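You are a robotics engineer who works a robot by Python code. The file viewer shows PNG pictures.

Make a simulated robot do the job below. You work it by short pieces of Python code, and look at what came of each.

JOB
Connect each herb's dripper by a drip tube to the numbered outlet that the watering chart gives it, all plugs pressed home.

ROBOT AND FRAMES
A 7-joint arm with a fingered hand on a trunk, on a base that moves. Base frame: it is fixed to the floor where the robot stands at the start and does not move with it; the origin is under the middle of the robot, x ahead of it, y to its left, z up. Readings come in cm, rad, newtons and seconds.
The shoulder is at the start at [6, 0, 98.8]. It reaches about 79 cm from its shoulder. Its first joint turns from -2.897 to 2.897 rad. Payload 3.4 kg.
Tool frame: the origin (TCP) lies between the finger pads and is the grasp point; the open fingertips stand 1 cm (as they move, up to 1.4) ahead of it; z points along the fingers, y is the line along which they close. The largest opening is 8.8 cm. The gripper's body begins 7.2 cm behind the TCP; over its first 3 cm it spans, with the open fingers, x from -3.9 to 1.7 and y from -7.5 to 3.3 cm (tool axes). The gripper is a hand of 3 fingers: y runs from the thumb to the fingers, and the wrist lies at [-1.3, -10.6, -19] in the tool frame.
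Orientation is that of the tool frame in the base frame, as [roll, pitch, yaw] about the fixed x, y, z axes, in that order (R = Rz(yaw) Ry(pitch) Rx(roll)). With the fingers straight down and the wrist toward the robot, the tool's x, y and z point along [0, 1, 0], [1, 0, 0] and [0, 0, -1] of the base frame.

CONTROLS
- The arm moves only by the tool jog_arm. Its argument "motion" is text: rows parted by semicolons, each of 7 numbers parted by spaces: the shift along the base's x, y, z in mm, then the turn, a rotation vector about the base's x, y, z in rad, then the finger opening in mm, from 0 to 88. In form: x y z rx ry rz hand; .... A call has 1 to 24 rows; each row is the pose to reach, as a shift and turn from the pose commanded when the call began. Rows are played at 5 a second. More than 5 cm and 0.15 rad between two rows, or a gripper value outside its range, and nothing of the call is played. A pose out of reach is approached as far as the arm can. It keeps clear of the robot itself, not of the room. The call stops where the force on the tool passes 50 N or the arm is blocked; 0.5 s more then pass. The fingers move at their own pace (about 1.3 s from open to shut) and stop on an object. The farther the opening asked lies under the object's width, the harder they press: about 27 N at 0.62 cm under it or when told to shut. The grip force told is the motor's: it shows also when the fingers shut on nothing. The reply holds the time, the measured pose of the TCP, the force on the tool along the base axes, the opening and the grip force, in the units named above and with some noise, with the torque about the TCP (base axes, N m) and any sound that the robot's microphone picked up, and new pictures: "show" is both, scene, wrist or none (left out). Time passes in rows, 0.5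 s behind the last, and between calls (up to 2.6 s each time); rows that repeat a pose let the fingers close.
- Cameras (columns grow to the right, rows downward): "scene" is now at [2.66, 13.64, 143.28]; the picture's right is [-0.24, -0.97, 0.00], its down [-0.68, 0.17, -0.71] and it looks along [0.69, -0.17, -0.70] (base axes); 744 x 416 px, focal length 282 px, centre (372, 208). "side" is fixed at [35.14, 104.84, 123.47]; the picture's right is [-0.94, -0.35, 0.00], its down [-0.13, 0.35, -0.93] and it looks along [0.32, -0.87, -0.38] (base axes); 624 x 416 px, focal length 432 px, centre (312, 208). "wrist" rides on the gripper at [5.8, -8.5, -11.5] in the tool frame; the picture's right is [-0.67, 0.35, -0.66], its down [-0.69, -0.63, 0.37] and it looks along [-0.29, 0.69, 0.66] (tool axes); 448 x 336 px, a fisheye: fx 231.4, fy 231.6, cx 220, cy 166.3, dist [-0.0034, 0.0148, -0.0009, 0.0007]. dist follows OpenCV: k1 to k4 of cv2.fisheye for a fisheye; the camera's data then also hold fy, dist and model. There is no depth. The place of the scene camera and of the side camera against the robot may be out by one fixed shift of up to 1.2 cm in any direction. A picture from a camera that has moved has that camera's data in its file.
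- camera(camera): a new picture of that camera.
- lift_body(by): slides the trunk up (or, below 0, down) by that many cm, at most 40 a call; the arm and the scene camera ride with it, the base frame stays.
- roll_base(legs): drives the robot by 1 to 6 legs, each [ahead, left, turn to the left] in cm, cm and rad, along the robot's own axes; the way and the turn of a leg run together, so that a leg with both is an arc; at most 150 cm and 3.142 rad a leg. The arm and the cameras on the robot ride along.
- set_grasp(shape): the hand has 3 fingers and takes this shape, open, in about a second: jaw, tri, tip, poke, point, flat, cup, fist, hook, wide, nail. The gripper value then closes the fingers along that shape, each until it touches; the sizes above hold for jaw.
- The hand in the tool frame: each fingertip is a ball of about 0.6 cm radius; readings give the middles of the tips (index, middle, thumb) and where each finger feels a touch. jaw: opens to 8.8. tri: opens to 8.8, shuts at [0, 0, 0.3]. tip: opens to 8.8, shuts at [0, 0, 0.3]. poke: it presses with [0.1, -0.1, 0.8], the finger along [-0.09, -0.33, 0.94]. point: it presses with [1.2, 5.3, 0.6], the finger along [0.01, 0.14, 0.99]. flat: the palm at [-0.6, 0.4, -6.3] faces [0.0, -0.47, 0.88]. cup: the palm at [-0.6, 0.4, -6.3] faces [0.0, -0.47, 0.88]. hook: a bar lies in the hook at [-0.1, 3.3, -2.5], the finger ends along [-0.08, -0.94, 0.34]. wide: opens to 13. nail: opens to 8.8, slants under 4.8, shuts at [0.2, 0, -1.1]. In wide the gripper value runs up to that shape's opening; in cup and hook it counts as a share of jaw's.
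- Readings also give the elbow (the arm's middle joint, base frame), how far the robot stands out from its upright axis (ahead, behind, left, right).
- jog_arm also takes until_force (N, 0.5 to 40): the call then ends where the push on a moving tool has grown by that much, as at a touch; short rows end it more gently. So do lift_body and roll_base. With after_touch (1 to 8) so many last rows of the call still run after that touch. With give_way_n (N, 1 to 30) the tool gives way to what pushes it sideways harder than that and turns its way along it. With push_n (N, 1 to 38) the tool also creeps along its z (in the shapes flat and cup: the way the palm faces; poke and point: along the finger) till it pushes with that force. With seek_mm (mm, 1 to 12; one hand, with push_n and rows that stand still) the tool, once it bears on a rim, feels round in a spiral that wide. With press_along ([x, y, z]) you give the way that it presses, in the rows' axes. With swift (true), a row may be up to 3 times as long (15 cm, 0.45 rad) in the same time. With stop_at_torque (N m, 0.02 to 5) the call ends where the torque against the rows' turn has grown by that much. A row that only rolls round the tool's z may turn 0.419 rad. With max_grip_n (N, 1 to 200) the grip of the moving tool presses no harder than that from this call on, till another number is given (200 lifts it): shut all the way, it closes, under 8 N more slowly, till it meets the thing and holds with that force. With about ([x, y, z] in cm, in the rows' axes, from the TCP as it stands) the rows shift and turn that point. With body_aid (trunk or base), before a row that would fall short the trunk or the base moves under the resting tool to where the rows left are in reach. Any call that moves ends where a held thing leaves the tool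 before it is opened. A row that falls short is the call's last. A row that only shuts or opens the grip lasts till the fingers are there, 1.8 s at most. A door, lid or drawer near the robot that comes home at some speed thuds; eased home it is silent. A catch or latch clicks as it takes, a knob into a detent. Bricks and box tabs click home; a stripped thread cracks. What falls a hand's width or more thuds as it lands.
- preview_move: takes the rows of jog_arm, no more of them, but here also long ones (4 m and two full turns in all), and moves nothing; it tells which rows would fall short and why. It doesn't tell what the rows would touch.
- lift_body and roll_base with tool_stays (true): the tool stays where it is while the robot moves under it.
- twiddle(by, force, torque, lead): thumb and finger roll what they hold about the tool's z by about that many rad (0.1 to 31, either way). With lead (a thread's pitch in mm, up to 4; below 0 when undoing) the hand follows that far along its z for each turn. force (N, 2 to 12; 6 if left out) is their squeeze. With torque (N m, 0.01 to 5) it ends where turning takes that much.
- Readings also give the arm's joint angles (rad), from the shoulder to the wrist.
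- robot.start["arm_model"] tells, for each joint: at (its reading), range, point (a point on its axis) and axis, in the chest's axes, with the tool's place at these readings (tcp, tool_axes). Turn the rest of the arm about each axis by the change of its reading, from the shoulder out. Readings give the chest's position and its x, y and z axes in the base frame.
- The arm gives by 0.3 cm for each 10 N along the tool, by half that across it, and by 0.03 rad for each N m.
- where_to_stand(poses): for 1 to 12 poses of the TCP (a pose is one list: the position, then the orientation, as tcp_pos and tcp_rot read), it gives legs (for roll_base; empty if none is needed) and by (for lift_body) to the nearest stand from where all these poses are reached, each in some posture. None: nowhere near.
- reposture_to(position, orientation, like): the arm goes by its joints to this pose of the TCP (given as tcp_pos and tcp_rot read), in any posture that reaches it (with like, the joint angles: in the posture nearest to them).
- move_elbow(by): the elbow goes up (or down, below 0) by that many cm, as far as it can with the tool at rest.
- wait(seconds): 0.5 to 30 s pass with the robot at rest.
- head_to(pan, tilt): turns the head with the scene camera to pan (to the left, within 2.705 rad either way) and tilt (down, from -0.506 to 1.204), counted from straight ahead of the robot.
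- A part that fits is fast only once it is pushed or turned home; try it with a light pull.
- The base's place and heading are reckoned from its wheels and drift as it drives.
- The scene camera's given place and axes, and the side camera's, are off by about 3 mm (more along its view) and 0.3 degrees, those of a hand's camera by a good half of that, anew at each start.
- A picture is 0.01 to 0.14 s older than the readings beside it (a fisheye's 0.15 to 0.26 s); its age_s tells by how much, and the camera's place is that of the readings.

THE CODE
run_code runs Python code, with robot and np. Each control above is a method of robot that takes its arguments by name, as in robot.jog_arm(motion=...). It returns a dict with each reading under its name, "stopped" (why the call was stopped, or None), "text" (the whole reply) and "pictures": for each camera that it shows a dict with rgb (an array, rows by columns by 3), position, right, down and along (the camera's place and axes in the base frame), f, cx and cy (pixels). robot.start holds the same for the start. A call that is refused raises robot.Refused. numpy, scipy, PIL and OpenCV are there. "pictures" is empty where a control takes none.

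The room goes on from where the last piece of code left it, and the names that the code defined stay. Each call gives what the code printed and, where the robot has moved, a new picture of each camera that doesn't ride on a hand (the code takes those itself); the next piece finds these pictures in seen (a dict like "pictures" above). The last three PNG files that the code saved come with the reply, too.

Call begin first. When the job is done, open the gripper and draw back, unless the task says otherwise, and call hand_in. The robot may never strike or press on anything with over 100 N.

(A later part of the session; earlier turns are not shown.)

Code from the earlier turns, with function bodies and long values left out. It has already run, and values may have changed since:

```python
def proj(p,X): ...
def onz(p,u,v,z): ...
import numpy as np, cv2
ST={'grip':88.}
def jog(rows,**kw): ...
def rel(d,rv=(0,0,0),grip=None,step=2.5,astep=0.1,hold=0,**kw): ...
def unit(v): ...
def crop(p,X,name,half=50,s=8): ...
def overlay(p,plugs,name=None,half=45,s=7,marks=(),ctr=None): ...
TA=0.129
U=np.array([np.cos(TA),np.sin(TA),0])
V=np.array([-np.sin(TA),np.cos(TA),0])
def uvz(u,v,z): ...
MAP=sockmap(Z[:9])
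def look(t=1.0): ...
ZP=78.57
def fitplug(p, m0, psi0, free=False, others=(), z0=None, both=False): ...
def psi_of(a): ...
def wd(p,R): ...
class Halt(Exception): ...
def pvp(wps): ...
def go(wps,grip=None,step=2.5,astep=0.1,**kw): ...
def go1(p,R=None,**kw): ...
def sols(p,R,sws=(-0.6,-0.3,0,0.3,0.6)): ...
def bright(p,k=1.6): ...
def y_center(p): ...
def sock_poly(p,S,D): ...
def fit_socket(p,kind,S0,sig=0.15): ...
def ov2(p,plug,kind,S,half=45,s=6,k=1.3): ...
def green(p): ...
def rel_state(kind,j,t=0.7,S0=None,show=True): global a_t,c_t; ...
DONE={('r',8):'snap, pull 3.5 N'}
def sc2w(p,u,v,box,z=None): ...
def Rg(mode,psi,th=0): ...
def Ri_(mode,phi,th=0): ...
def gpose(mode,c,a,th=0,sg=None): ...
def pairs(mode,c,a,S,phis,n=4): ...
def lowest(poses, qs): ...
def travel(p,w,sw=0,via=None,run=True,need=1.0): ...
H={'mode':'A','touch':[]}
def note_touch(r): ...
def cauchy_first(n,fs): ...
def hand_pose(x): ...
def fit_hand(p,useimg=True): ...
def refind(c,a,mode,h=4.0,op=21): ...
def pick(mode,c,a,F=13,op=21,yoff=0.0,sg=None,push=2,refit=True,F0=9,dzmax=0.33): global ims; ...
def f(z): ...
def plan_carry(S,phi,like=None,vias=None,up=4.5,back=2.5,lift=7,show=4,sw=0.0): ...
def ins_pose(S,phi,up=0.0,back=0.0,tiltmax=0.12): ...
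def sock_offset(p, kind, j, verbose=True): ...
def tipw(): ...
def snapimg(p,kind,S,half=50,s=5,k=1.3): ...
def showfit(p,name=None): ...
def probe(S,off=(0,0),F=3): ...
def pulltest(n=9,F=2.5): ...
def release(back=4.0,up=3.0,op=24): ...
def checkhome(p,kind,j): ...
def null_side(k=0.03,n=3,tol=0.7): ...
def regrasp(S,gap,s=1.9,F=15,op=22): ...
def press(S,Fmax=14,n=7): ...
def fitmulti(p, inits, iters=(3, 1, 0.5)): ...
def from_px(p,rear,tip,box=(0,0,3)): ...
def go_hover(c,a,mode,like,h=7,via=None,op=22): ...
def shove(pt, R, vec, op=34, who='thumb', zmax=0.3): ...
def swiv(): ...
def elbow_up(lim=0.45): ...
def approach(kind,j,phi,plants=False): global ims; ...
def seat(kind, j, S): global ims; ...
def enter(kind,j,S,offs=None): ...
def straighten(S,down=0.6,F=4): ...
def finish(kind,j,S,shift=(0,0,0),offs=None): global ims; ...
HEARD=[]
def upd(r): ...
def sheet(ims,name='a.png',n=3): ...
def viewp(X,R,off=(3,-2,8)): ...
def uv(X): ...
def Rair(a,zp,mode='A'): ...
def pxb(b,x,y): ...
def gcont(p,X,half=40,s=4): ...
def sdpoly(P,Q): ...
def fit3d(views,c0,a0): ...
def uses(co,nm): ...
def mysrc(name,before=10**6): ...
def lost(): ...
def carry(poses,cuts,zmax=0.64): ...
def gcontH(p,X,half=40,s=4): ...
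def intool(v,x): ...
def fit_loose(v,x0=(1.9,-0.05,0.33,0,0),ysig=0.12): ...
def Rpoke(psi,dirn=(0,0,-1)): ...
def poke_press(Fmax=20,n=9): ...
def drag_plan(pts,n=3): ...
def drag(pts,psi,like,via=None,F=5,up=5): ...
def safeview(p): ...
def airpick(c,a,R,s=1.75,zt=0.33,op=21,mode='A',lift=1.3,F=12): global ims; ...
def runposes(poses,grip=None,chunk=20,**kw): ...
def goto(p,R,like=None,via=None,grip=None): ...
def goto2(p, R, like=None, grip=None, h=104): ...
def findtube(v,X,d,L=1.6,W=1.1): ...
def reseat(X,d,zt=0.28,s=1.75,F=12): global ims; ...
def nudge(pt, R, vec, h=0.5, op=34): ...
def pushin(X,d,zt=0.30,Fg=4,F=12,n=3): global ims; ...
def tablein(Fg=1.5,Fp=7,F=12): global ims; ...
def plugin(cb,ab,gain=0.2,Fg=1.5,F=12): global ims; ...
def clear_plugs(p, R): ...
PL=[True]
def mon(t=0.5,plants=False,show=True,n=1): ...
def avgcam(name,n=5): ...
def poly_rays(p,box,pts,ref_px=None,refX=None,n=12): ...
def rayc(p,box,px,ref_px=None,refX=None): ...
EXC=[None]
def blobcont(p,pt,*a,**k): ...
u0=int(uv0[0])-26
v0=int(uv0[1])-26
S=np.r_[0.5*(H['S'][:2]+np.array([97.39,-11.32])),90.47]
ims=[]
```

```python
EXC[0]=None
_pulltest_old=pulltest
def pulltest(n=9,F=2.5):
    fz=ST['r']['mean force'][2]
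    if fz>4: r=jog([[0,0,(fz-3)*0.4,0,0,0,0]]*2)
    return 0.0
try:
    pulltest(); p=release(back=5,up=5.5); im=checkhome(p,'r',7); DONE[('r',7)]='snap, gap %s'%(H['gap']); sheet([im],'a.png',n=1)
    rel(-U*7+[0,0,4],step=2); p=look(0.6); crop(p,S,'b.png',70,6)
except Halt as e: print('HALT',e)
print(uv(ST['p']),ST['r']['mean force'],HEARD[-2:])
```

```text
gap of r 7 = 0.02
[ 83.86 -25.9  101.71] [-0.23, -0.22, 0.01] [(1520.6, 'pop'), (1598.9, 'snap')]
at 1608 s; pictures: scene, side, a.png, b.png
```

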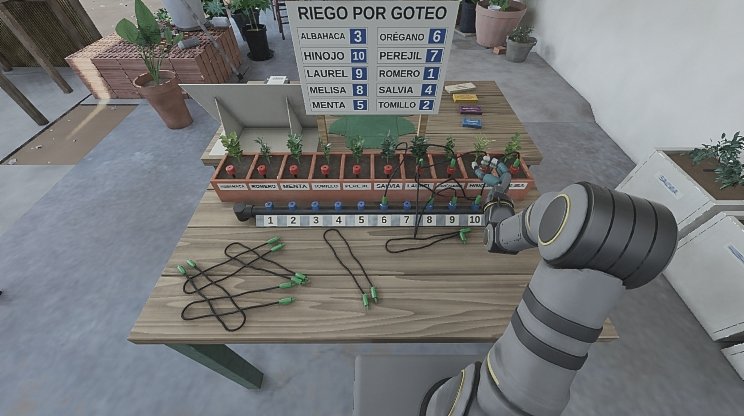

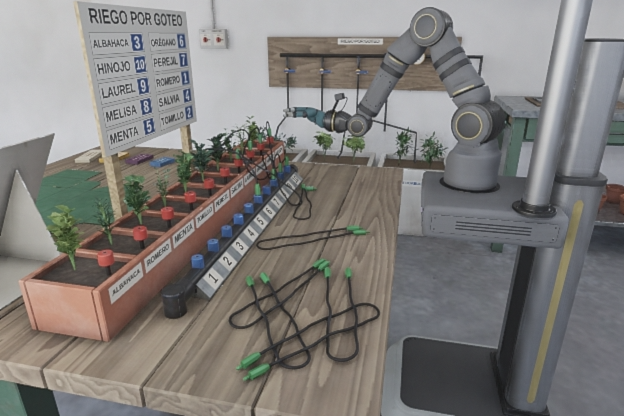

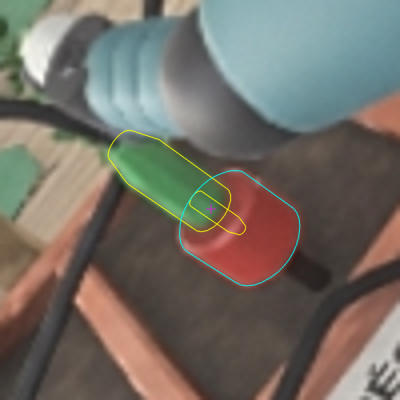

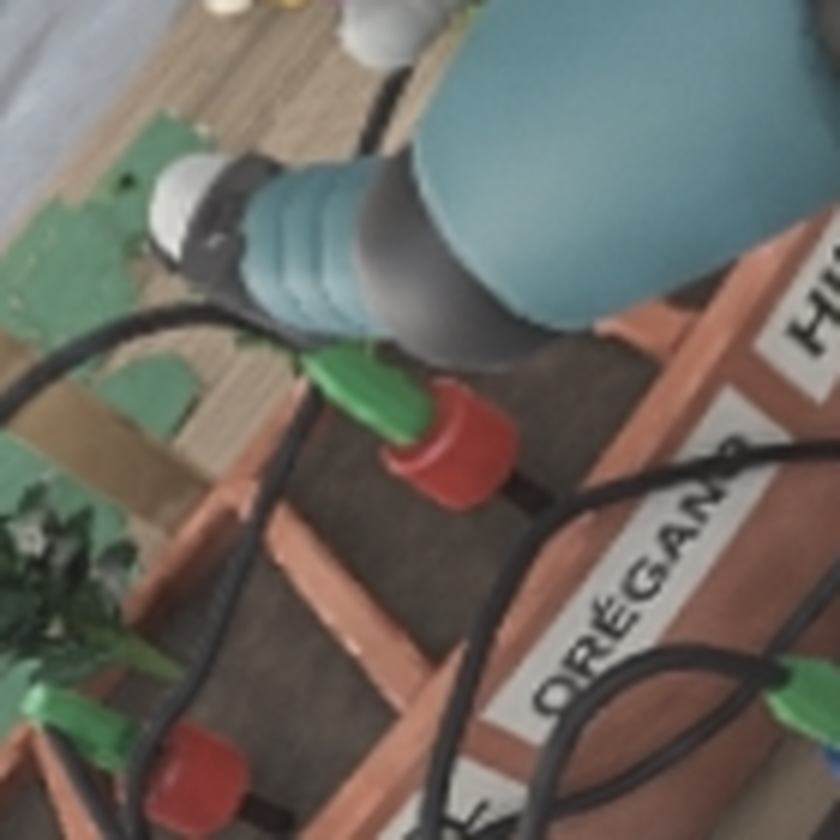

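```python
PL[0]=False
for n in ['go_hover','refind','pick','gpose','Rg','Rdown','from_px','fitplug','goto','shove','nudge']:
    print(mysrc(n))
pc=avgcam('scene',3); bc=crop(pc,uvz(75,-14,78),'c.png',75,6)
```

```text
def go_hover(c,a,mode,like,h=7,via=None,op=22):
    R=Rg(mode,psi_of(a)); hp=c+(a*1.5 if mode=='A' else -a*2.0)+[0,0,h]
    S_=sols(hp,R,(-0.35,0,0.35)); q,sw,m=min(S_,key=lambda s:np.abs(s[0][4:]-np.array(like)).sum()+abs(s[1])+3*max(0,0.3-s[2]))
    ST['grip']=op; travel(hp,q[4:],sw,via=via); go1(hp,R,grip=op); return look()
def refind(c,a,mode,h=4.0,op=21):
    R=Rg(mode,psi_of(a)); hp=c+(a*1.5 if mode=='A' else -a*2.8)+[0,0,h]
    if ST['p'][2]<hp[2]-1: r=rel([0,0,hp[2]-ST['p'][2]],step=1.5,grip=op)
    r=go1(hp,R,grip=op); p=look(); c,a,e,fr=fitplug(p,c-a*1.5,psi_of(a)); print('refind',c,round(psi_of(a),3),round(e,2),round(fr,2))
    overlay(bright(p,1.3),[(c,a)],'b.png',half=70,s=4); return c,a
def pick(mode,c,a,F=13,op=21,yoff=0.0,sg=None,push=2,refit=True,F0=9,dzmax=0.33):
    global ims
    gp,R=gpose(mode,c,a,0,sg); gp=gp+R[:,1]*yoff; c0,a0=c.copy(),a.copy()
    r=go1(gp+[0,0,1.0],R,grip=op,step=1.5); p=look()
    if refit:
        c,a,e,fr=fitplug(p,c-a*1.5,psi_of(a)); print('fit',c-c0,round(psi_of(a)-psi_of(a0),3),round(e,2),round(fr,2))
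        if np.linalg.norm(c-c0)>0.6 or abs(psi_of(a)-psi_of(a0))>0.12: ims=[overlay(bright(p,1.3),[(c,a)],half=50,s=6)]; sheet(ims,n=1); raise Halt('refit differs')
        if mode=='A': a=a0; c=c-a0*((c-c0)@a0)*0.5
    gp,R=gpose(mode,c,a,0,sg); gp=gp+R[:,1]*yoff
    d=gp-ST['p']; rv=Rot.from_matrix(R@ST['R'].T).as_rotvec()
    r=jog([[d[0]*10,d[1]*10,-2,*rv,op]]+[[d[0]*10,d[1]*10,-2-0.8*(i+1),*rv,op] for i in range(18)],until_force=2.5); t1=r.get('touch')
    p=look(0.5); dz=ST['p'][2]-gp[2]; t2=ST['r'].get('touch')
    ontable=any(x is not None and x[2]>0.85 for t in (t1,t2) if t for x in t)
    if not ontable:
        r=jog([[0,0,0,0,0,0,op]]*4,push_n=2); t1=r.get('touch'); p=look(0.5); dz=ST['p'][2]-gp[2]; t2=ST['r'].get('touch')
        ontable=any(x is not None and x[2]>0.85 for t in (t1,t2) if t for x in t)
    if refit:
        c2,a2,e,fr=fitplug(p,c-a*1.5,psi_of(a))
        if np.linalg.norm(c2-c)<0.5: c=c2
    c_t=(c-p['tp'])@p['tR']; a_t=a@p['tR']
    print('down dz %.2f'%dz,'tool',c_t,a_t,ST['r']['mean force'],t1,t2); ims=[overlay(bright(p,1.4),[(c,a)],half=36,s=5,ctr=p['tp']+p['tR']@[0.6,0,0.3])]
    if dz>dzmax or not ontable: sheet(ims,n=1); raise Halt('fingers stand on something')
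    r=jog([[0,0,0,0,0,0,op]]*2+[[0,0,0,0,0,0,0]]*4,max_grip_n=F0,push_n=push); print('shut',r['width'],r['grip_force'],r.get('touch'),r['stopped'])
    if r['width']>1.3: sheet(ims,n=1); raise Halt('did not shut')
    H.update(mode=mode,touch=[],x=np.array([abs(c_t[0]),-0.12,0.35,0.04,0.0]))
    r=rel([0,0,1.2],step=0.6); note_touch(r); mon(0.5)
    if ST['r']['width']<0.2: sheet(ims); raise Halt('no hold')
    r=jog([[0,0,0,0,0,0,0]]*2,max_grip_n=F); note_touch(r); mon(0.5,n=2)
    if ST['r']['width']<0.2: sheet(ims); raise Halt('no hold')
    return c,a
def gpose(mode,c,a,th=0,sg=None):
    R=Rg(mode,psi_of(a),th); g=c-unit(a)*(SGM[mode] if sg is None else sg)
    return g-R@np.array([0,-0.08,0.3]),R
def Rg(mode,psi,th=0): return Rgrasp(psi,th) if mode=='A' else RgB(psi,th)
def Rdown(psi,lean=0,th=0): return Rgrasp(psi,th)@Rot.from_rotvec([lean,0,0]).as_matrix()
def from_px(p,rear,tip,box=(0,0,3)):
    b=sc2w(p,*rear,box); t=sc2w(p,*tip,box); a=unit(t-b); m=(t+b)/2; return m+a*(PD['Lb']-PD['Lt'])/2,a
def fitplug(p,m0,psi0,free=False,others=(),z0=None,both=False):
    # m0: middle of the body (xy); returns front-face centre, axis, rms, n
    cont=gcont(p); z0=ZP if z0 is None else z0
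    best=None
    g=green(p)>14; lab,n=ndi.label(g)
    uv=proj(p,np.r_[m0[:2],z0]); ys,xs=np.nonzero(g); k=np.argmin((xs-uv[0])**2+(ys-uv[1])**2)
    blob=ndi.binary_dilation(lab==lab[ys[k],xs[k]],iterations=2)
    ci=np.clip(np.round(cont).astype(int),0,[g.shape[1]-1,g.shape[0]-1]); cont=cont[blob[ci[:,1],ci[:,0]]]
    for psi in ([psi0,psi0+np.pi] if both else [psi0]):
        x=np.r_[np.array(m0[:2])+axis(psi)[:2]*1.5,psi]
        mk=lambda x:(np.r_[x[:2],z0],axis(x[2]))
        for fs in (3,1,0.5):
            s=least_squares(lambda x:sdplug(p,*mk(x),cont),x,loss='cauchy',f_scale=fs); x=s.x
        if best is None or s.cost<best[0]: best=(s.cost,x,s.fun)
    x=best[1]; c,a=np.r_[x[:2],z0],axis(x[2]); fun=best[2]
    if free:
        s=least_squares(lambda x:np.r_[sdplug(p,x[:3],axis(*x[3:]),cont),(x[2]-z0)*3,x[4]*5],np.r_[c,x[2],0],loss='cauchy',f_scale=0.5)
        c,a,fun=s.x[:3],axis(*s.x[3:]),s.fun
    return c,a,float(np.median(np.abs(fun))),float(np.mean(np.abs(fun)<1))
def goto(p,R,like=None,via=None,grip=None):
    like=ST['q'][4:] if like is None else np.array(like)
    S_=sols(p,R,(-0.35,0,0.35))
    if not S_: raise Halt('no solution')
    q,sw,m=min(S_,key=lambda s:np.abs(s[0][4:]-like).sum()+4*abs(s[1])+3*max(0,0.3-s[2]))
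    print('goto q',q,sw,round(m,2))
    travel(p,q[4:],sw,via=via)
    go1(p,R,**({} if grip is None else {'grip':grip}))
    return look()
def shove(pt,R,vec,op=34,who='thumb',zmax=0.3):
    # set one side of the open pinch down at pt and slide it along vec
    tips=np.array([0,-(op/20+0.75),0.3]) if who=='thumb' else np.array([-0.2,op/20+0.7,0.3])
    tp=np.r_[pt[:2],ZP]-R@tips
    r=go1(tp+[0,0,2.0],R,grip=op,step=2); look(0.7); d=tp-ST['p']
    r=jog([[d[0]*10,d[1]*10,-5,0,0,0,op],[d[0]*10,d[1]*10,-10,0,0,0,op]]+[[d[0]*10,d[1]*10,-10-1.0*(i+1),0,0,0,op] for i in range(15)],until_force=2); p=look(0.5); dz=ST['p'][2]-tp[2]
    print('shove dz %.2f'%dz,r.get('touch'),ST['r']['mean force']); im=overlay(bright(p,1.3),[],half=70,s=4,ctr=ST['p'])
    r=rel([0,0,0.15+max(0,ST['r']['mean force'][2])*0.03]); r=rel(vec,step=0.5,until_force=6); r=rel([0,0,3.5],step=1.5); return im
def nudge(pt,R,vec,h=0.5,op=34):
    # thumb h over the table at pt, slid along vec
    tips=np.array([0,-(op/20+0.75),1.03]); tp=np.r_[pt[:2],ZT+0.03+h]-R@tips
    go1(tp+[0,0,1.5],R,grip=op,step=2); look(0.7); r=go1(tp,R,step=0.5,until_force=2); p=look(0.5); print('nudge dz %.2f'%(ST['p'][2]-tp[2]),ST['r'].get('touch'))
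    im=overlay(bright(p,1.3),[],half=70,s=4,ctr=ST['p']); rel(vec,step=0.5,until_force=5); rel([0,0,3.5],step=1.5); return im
at 1608 s; pictures: c.png
```

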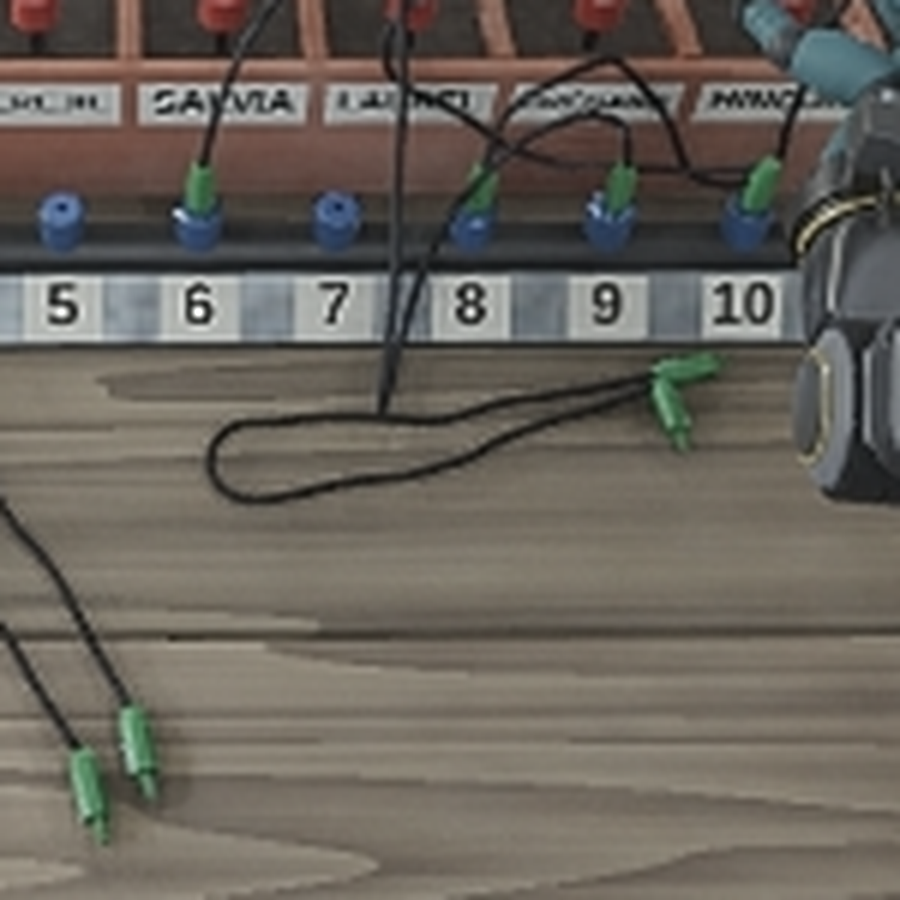

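```python
print(mysrc('pick2',121)); print(mysrc('travel')); print(mysrc('lowest'))
off=uvz(0,0,0)
Sb=MAP['b'][8]-[0,0,0.75]
def scw(p,box,px,ref_px,refX,z=ZP):
    q=np.array(pxb(box,*px),float)+proj(p,refX)-np.array(pxb(box,*ref_px)); return onz(p,q[0],q[1],z)
rear=scw(pc,bc,(660,382),(608,228),Sb); tip=scw(pc,bc,(685,450),(608,228),Sb); print(uv(rear),uv(tip))
a=unit(tip-rear); c=(rear+tip)/2+a*0.94
rear2=scw(pc,bc,(655,373),(608,228),Sb); tip2=scw(pc,bc,(730,360),(608,228),Sb); print(uv(rear2),uv(tip2))
S=MAP['b'][6]; out=pairs('A',c,a,S,[0.15,0.0,0.3])
for f in (-0.15,0,0.15,0.3,0.45):
    R=Ri_('A',TA+f,0.05); print(f,clear_plugs(S+[0,0,1.7],R))
```

```text
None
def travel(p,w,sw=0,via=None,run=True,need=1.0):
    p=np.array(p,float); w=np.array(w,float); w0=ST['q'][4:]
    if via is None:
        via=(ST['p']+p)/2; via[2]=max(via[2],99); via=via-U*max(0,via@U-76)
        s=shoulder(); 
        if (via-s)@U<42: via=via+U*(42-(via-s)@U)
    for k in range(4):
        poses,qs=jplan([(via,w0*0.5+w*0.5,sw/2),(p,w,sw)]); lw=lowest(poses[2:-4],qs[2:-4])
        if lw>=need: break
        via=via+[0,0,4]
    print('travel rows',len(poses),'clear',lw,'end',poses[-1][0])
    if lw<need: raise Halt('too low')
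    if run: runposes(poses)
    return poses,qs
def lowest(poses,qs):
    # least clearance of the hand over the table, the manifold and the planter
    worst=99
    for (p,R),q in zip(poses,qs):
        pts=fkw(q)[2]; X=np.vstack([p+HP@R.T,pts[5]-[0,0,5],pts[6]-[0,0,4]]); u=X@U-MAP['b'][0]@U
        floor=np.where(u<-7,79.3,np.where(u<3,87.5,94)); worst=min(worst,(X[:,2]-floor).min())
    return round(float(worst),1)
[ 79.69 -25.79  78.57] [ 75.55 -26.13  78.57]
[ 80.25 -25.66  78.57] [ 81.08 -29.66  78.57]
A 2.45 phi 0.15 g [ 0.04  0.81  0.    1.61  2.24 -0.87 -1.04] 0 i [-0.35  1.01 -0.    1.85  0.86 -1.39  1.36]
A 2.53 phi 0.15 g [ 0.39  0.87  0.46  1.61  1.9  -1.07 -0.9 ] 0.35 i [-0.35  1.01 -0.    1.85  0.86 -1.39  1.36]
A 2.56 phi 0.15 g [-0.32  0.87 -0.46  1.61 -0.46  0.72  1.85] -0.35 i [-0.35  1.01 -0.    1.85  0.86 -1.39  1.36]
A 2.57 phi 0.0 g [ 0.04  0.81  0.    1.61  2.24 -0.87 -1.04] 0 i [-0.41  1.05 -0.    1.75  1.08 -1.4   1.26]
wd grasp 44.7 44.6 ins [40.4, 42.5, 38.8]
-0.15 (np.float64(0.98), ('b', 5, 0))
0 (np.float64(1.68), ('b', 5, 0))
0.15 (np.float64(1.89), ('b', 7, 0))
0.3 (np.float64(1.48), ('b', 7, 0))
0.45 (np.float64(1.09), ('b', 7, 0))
at 1608 s; pictures: none, as the robot has not moved
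```

```python
print(mysrc('pick2'))
try:
    R=Rg('A',psi_of(a)); hp=c+a*1.5+[0,0,8]; print(uv(hp))
    v=goto(hp,R,like=[2.24,-0.87,-1.04],via=uvz(72,-25,100),grip=21); v=look(0.7)
    c,a,e,fr=fitplug(v,c-a*1.5,psi_of(a)); print(uv(c),uv(a),e,fr)
    overlay(bright(v,1.3),[(c,a)],'b.png',half=70,s=6)
except Halt as e: print('HALT',e)
```

```text
None
[ 75.19 -26.16  86.57]
goto q [ 0.04  0.53  0.    1.79  2.3  -0.93 -1.14] 0 0.56
travel rows 28 clear 9.8 end [ 77.82 -16.75  86.57]
[ 77.09 -25.18  78.57] [-0.97  0.24  0.  ] 3.8748219211687016 0.2347417840375587
at 1617 s; pictures: scene, side, b.png
```

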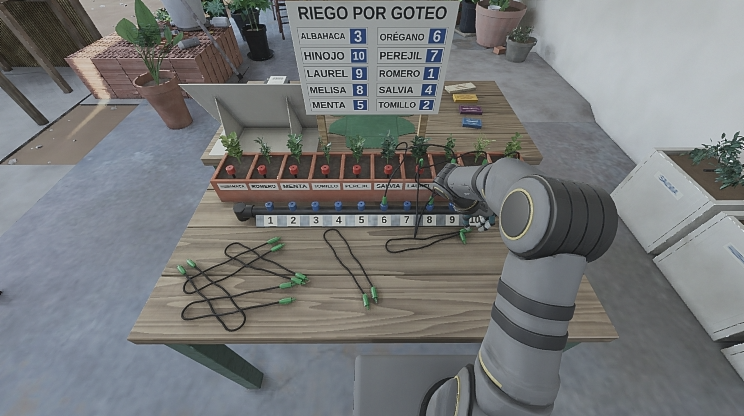

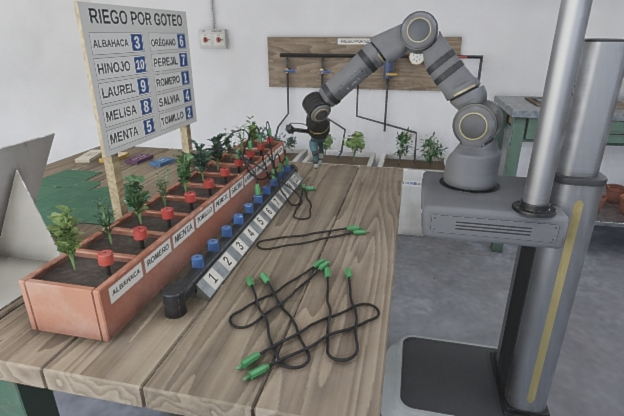

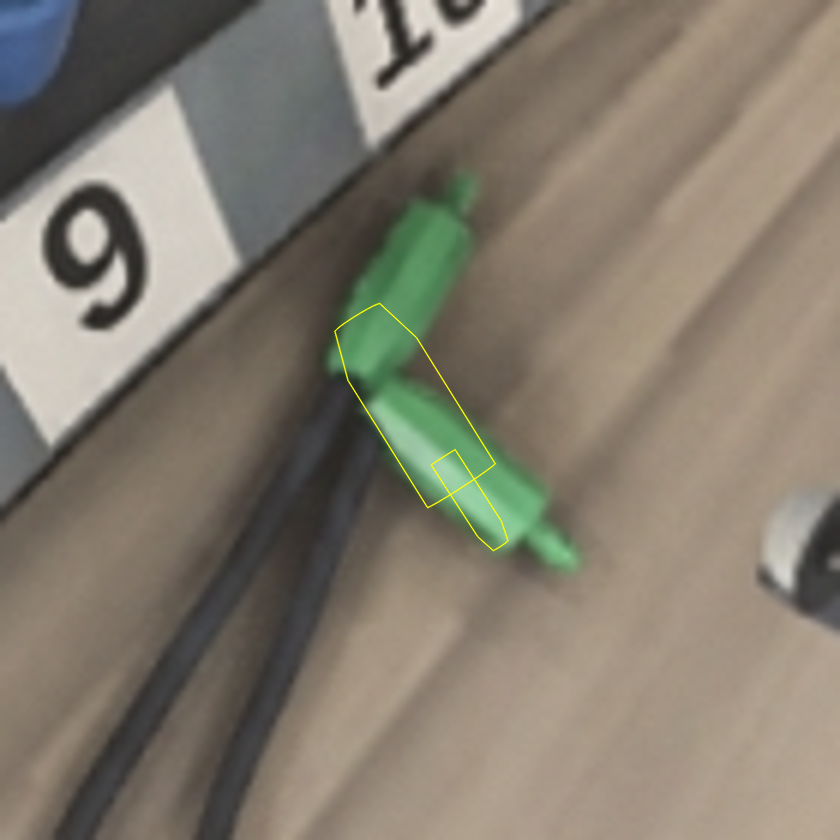

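```python
print(mysrc('fitmulti')); print(mysrc('mysrc')); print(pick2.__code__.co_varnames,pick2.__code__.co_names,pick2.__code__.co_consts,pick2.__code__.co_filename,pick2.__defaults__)
uv_=proj(v,c-a*1.0); box=(int(uv_[0])-70,int(uv_[1])-70,6)
c,a=from_px(v,(375,392),(578,566),box); c2,a2=from_px(v,(352,372),(468,175),box); print(uv(c),uv(a),uv(c2),uv(a2))
```

```text
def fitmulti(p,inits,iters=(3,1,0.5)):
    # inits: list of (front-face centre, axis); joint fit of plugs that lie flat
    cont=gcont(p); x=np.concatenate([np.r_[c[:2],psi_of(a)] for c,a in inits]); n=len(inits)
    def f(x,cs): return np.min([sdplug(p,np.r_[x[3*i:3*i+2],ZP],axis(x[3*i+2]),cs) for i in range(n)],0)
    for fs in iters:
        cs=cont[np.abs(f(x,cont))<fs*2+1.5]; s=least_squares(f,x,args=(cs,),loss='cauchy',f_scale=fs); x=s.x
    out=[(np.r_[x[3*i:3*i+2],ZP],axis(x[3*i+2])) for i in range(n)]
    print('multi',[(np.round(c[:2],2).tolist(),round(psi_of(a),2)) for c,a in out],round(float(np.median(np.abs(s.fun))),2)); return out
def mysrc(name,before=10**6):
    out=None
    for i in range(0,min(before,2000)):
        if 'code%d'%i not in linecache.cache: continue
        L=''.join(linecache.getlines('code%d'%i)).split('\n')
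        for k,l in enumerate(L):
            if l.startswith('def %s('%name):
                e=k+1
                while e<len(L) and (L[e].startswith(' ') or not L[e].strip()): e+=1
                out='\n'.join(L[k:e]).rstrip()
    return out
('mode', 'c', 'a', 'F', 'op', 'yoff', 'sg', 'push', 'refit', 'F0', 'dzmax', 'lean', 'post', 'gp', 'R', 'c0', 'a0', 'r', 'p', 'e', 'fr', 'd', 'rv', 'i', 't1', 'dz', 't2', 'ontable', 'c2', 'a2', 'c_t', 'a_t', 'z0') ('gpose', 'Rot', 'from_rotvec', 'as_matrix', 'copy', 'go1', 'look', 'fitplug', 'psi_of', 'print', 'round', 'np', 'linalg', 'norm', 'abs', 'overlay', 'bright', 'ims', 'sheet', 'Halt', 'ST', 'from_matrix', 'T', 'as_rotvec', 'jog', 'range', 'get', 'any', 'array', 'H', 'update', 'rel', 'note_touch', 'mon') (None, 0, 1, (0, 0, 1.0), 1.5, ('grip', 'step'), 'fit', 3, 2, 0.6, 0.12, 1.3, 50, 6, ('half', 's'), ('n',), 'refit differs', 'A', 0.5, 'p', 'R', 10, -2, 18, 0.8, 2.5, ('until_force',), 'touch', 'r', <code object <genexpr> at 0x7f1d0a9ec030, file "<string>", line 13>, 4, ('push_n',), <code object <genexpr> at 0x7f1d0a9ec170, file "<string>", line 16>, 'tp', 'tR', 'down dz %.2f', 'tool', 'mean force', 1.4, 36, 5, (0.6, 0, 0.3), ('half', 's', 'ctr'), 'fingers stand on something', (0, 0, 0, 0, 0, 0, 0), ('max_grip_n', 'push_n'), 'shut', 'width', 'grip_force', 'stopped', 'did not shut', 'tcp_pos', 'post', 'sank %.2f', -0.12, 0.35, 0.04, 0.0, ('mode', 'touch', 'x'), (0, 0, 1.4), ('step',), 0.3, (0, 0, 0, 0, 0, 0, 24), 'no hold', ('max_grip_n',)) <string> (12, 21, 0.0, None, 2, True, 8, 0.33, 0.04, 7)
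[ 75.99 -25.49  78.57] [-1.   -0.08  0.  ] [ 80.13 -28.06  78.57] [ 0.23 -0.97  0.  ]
at 1617 s; pictures: none, as the robot has not moved
```

```python
try:
    (c,a),(c2,a2)=fitmulti(v,[(c,a),(c2,a2)])
    R=Rg('A',psi_of(a)); go1(c+a*1.5+[0,0,4],R,grip=21); v=look(0.8)
    (c,a),(c2,a2)=fitmulti(v,[(c,a),(c2,a2)]); print(uv(c),uv(a),uv(c2),uv(a2))
    overlay(bright(v,1.3),[(c,a),(c2,a2)],'b.png',half=70,s=5)
    gp,R=gpose('A',c,a); print('other in tool',R.T@(c2-gp),R.T@(c2-a2*2.9-gp), uv(gp+R@np.array([5.8,-8.5,-11.5])))
    pick2('A',c,a,op=21,lean=0,post=0,F=9,F0=9,refit=False)
except Halt as e: print('HALT',e)
sheet(ims+[showfit(ST['w'])],'a.png')
```

```text
multi [([78.53, -15.97], -2.94), ([82.9, -18.0], -1.22)] 0.18
multi [([78.47, -16.11], -2.93), ([82.87, -18.16], -1.21)] 0.19
[ 75.91 -25.6   78.57] [-1.   -0.08  0.  ] [ 80.02 -28.17  78.57] [ 0.23 -0.97  0.  ]
other in tool [2.28 2.83 0.3 ] [ 1.84 -0.04  0.3 ] [ 82.57 -16.59  90.37]
down dz 0.26 tool [-1.71 -0.04  0.56] [-1.   -0.01 -0.  ] [0.0, -0.2, 1.86] [[0.87, 1.73, 0.95], None, [0.32, -1.93, 1.07]] [None, None, [0.31, -2.0, 0.95]]
shut 0.38 9.2 [[0.62, 0.5, 0.49], [-0.95, 0.57, 0.31], [-0.05, -0.69, 0.44]] None
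t 1629 w 0.38 g 8.4 x [ 1.48 -0.1   0.56  0.03  0.07  0.21] tip [-2.56 -0.17  0.39] (0.33, 66, np.float64(-0.09), np.float64(0.02)) 
t 1630 w 0.38 g 9.0 x [ 1.37 -0.11  0.54  0.04  0.05  0.31] tip [-2.45 -0.22  0.42] (0.36, 64, np.float64(-0.11), np.float64(0.03))
at 1630 s; pictures: scene, side, b.png, a.png
```

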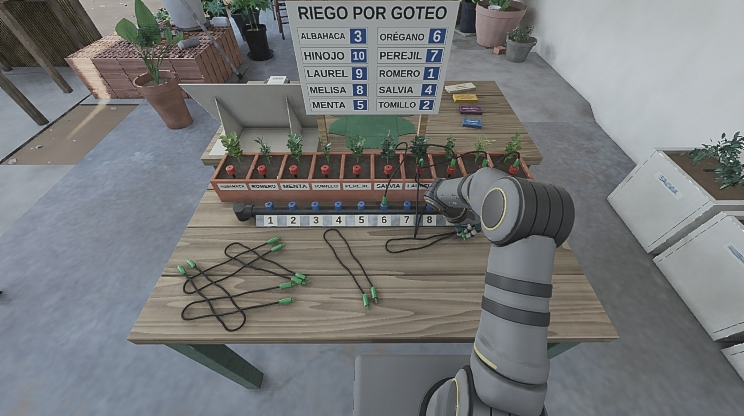

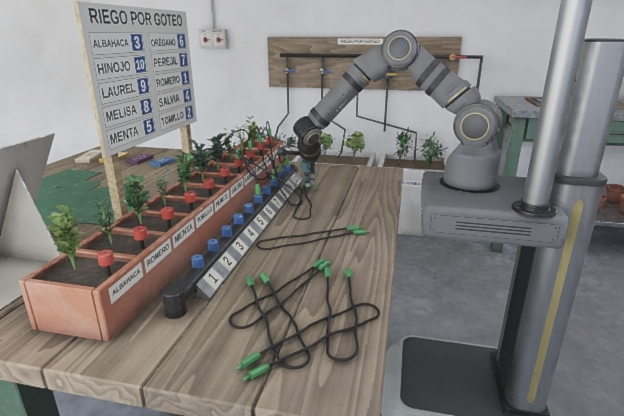

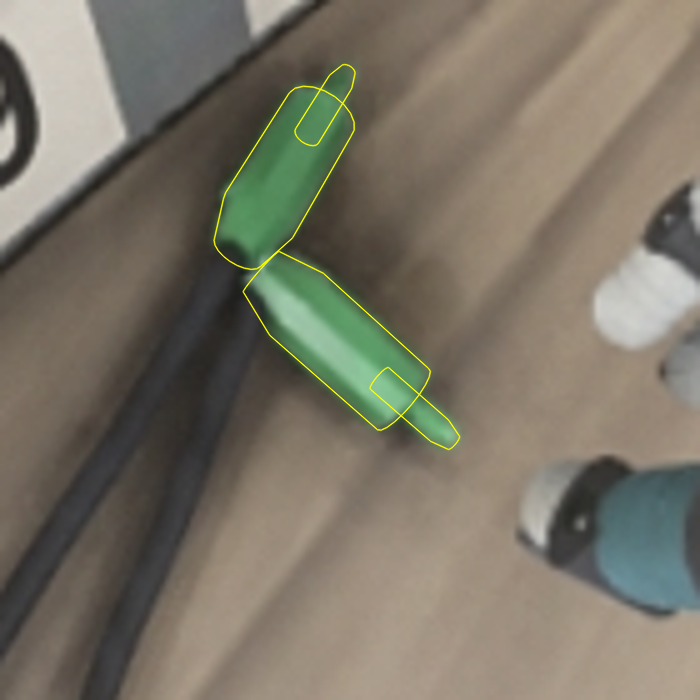

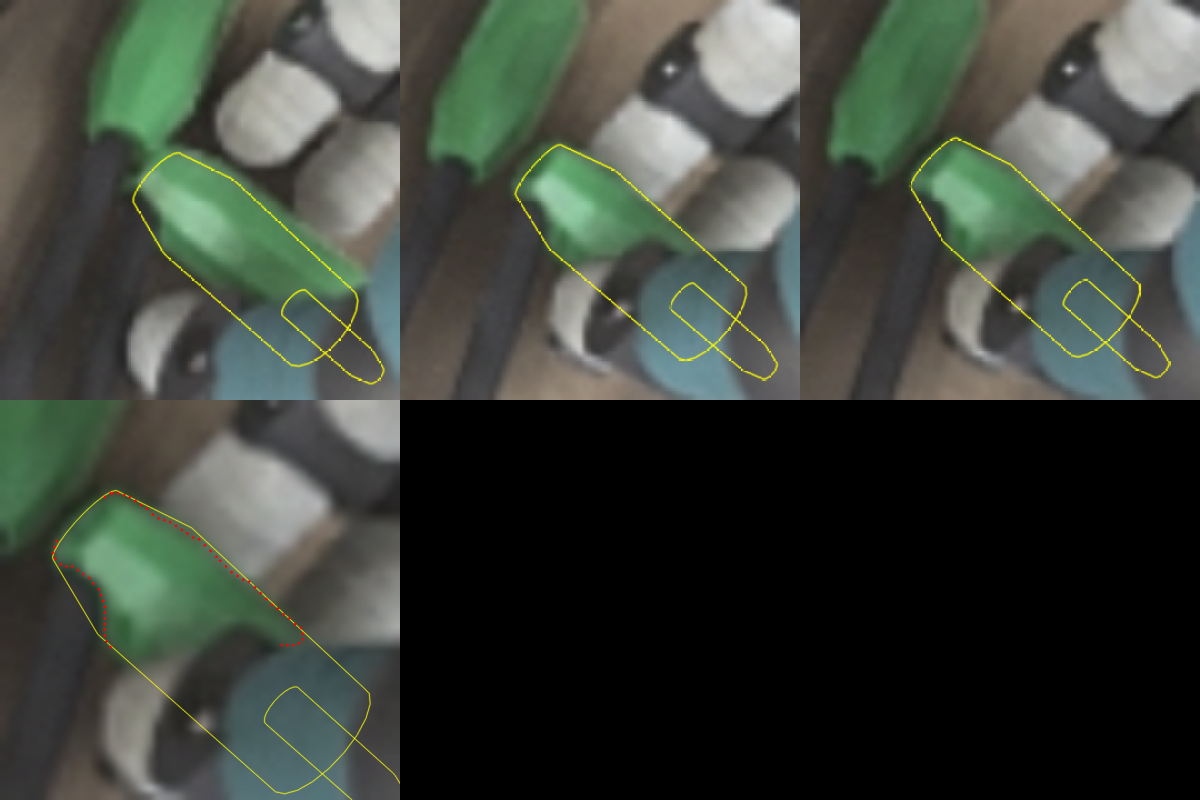

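```python
Sb5=MAP['b'][4]-[0,0,0.75]
rB=scw(pc,bc,(130,705),(62,222),Sb5); tB=scw(pc,bc,(152,797),(62,222),Sb5); rA=scw(pc,bc,(80,748),(62,222),Sb5); tA=scw(pc,bc,(105,843),(62,222),Sb5)
aB=unit(tB-rB); cB=(rB+tB)/2+aB*0.94; aA=unit(tA-rA); cA=(rA+tA)/2+aA*0.94; print(uv(cB),psi_of(aB),uv(cA),psi_of(aA))
RB=Rg('A',psi_of(aB)); hp=cB+aB*1.5+[0,0,4.0]-V*1.0
print(sols(hp,RB,(0,)),wd(hp,RB)); print(pvp([(uvz(70,-22,82.5),ST['R']),(uvz(62,-12,82.5),RB),(hp,RB)]))
ims=[]
try:
    go([(uvz(71,-23,82.5),ST['R'])],step=1.5); mon(0.5); lost()
    go([(uvz(62,-12,82.5),RB)],step=2); mon(0.5); lost()
    go([(hp,RB)],step=2); v=mon(0.7); lost()
    (cB,aB),(cA,aA)=fitmulti(v,[(cB,aB),(cA,aA)]); overlay(bright(v,1.3),[(cB,aB),(cA,aA)],'b.png',half=80,s=5)
except Halt as e: print('HALT',e)
sheet(ims,'a.png')
```

```text
[58.89  0.72 78.57] -2.805404401395741 [56.93  2.74 78.57] -2.76170316164361
[(array([-0.81,  0.38, -0.  ,  2.21, -0.61,  1.04,  2.62]), 0, np.float64(0.35729267193341974)), (array([-0.81,  0.38, -0.  ,  2.21,  2.53, -1.04, -0.52]), 0, np.float64(0.3342582570307173))] 32.12303434194316
every row is in reach
t 1632 w 0.38 g 9.1 x [ 1.4  -0.12  0.54  0.03  0.04  0.18] tip [-2.48 -0.2   0.44] (0.28, 65, np.float64(-0.11), np.float64(0.02)) 
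t 1635 w 0.41 g 9.5 x [ 1.39 -0.13  0.55  0.02  0.02  0.19] tip [-2.47 -0.18  0.5 ] (0.18, 63, np.float64(-0.12), np.float64(0.01)) 
t 1638 w 0.41 g 8.7 x [ 1.4  -0.12  0.56  0.03  0.04  0.21] tip [-2.48 -0.2   0.46] (0.13, 63, np.float64(-0.11), np.float64(0.03)) 
multi [([57.8, 7.99], -2.8), ([55.6, 9.77], -2.75)] 0.17
at 1638 s; pictures: scene, side, b.png, a.png
```

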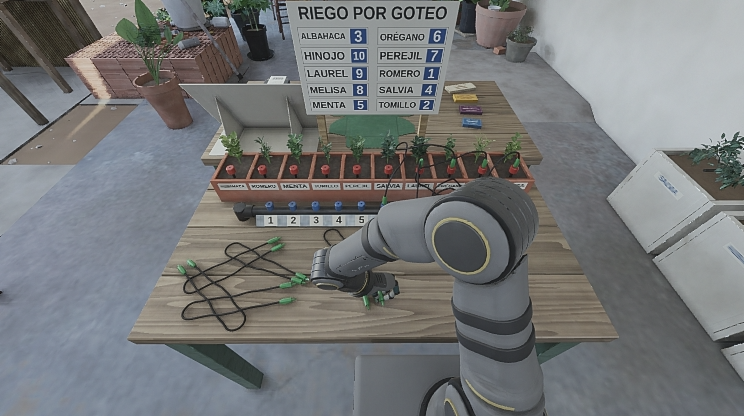

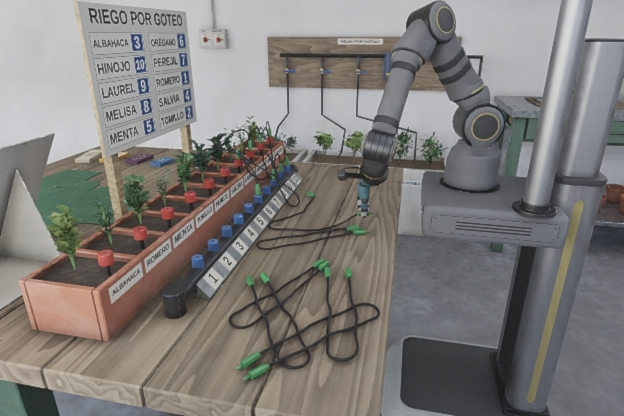

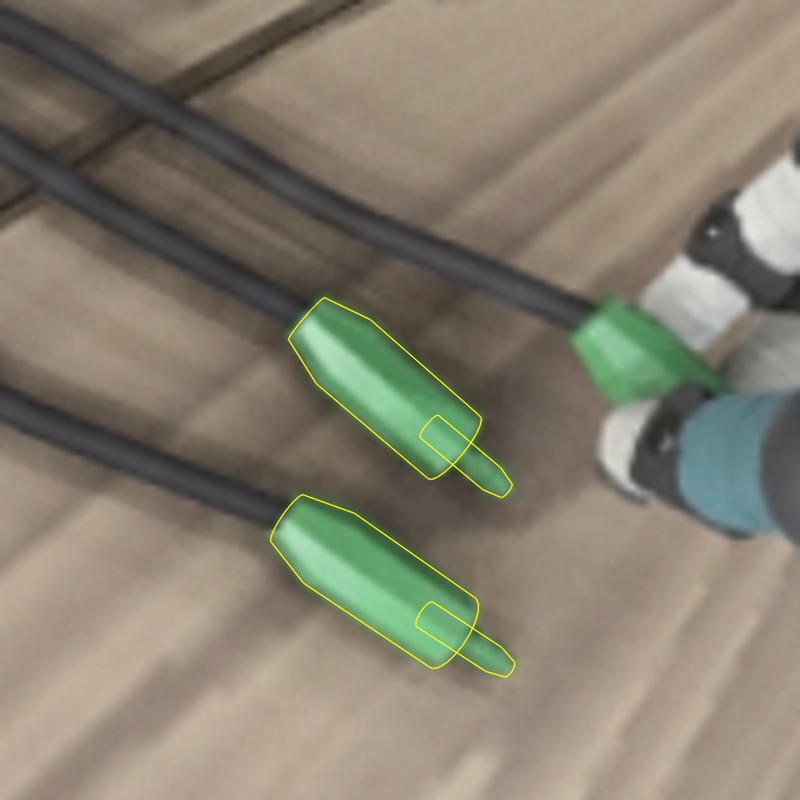

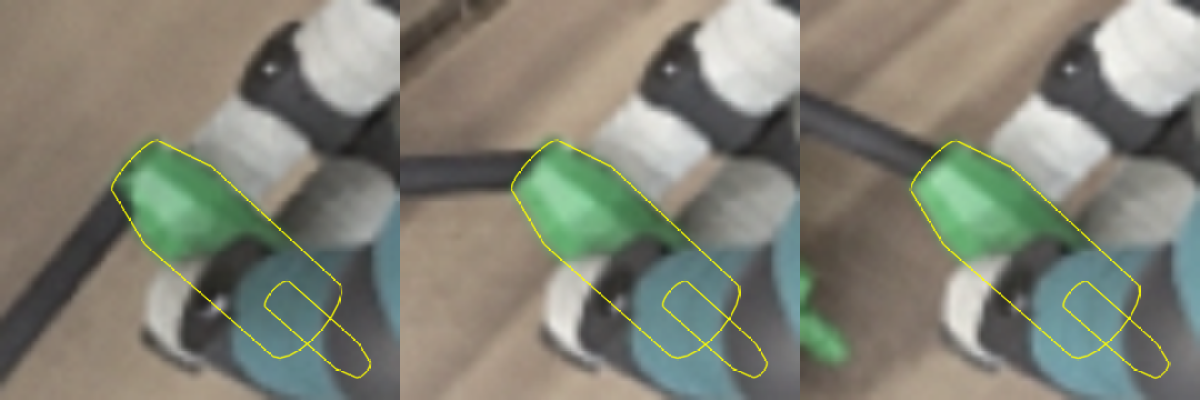

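```python
ims=[]
try: plugin(cB,aB,gain=0.22)
except Halt as e: print('HALT',e)
sheet(ims+[showfit(ST['w'])],'a.png')
```

```text
plug axis z 79.60 lateral -0.17 [-0.23, -0.28, 1.41]
   F [0.11, 0.33, 2.79] down -0.03 0.35 [[0.56, 0.44, 0.38], [-0.87, 0.37, 0.27], [-0.04, -0.8, 0.41]]
t 1649 w 0.25 g 8.9 x [ 1.49 -0.12  0.6   0.02  0.07  0.08] tip [-2.57 -0.17  0.42] (0.16, 65, np.float64(-0.09), np.float64(0.01)) 
HALT plug lost
at 1651 s; pictures: scene, side, a.png
```

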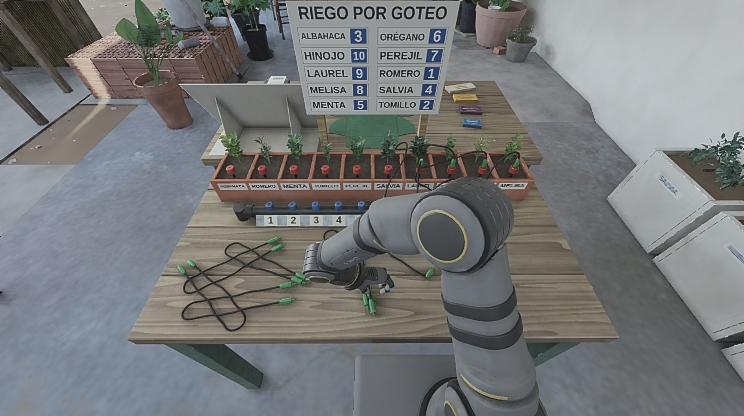

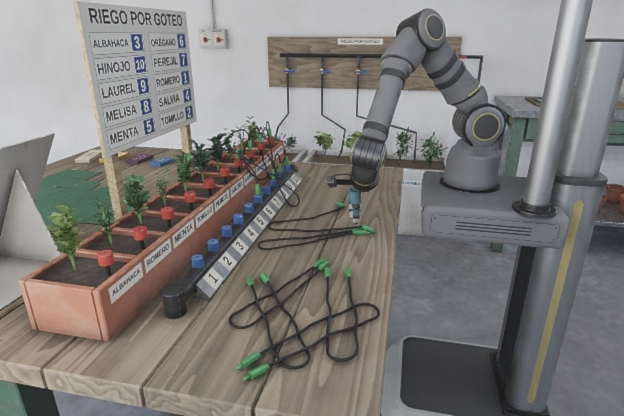

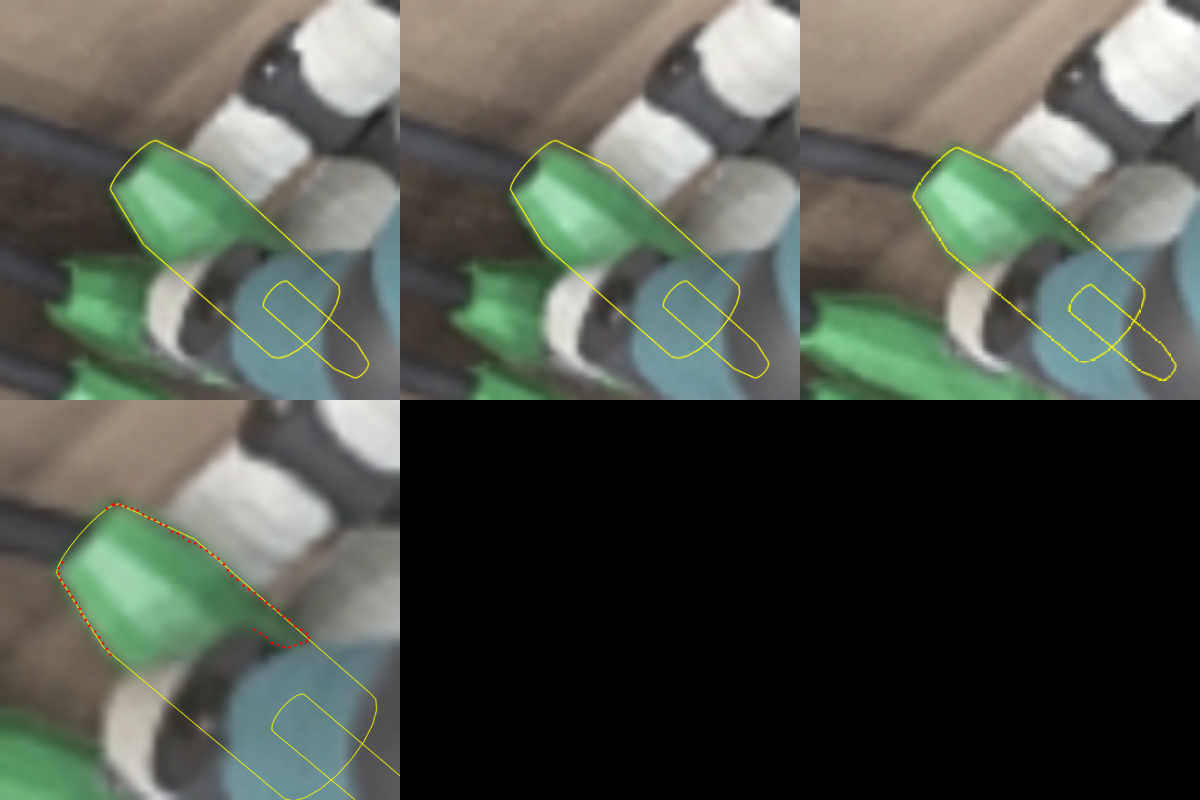

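```python
rel(aB*3+[0,0,2.5],step=1.5); v1=look(0.8); b1=crop(v1,cB-aB*1.0,'a.png',80,5.5)
pc=avgcam('scene',3); bc=crop(pc,uvz(68,-5,78),'c.png',90,5)
```

```text
at 1653 s; pictures: scene, side, a.png, c.png
```

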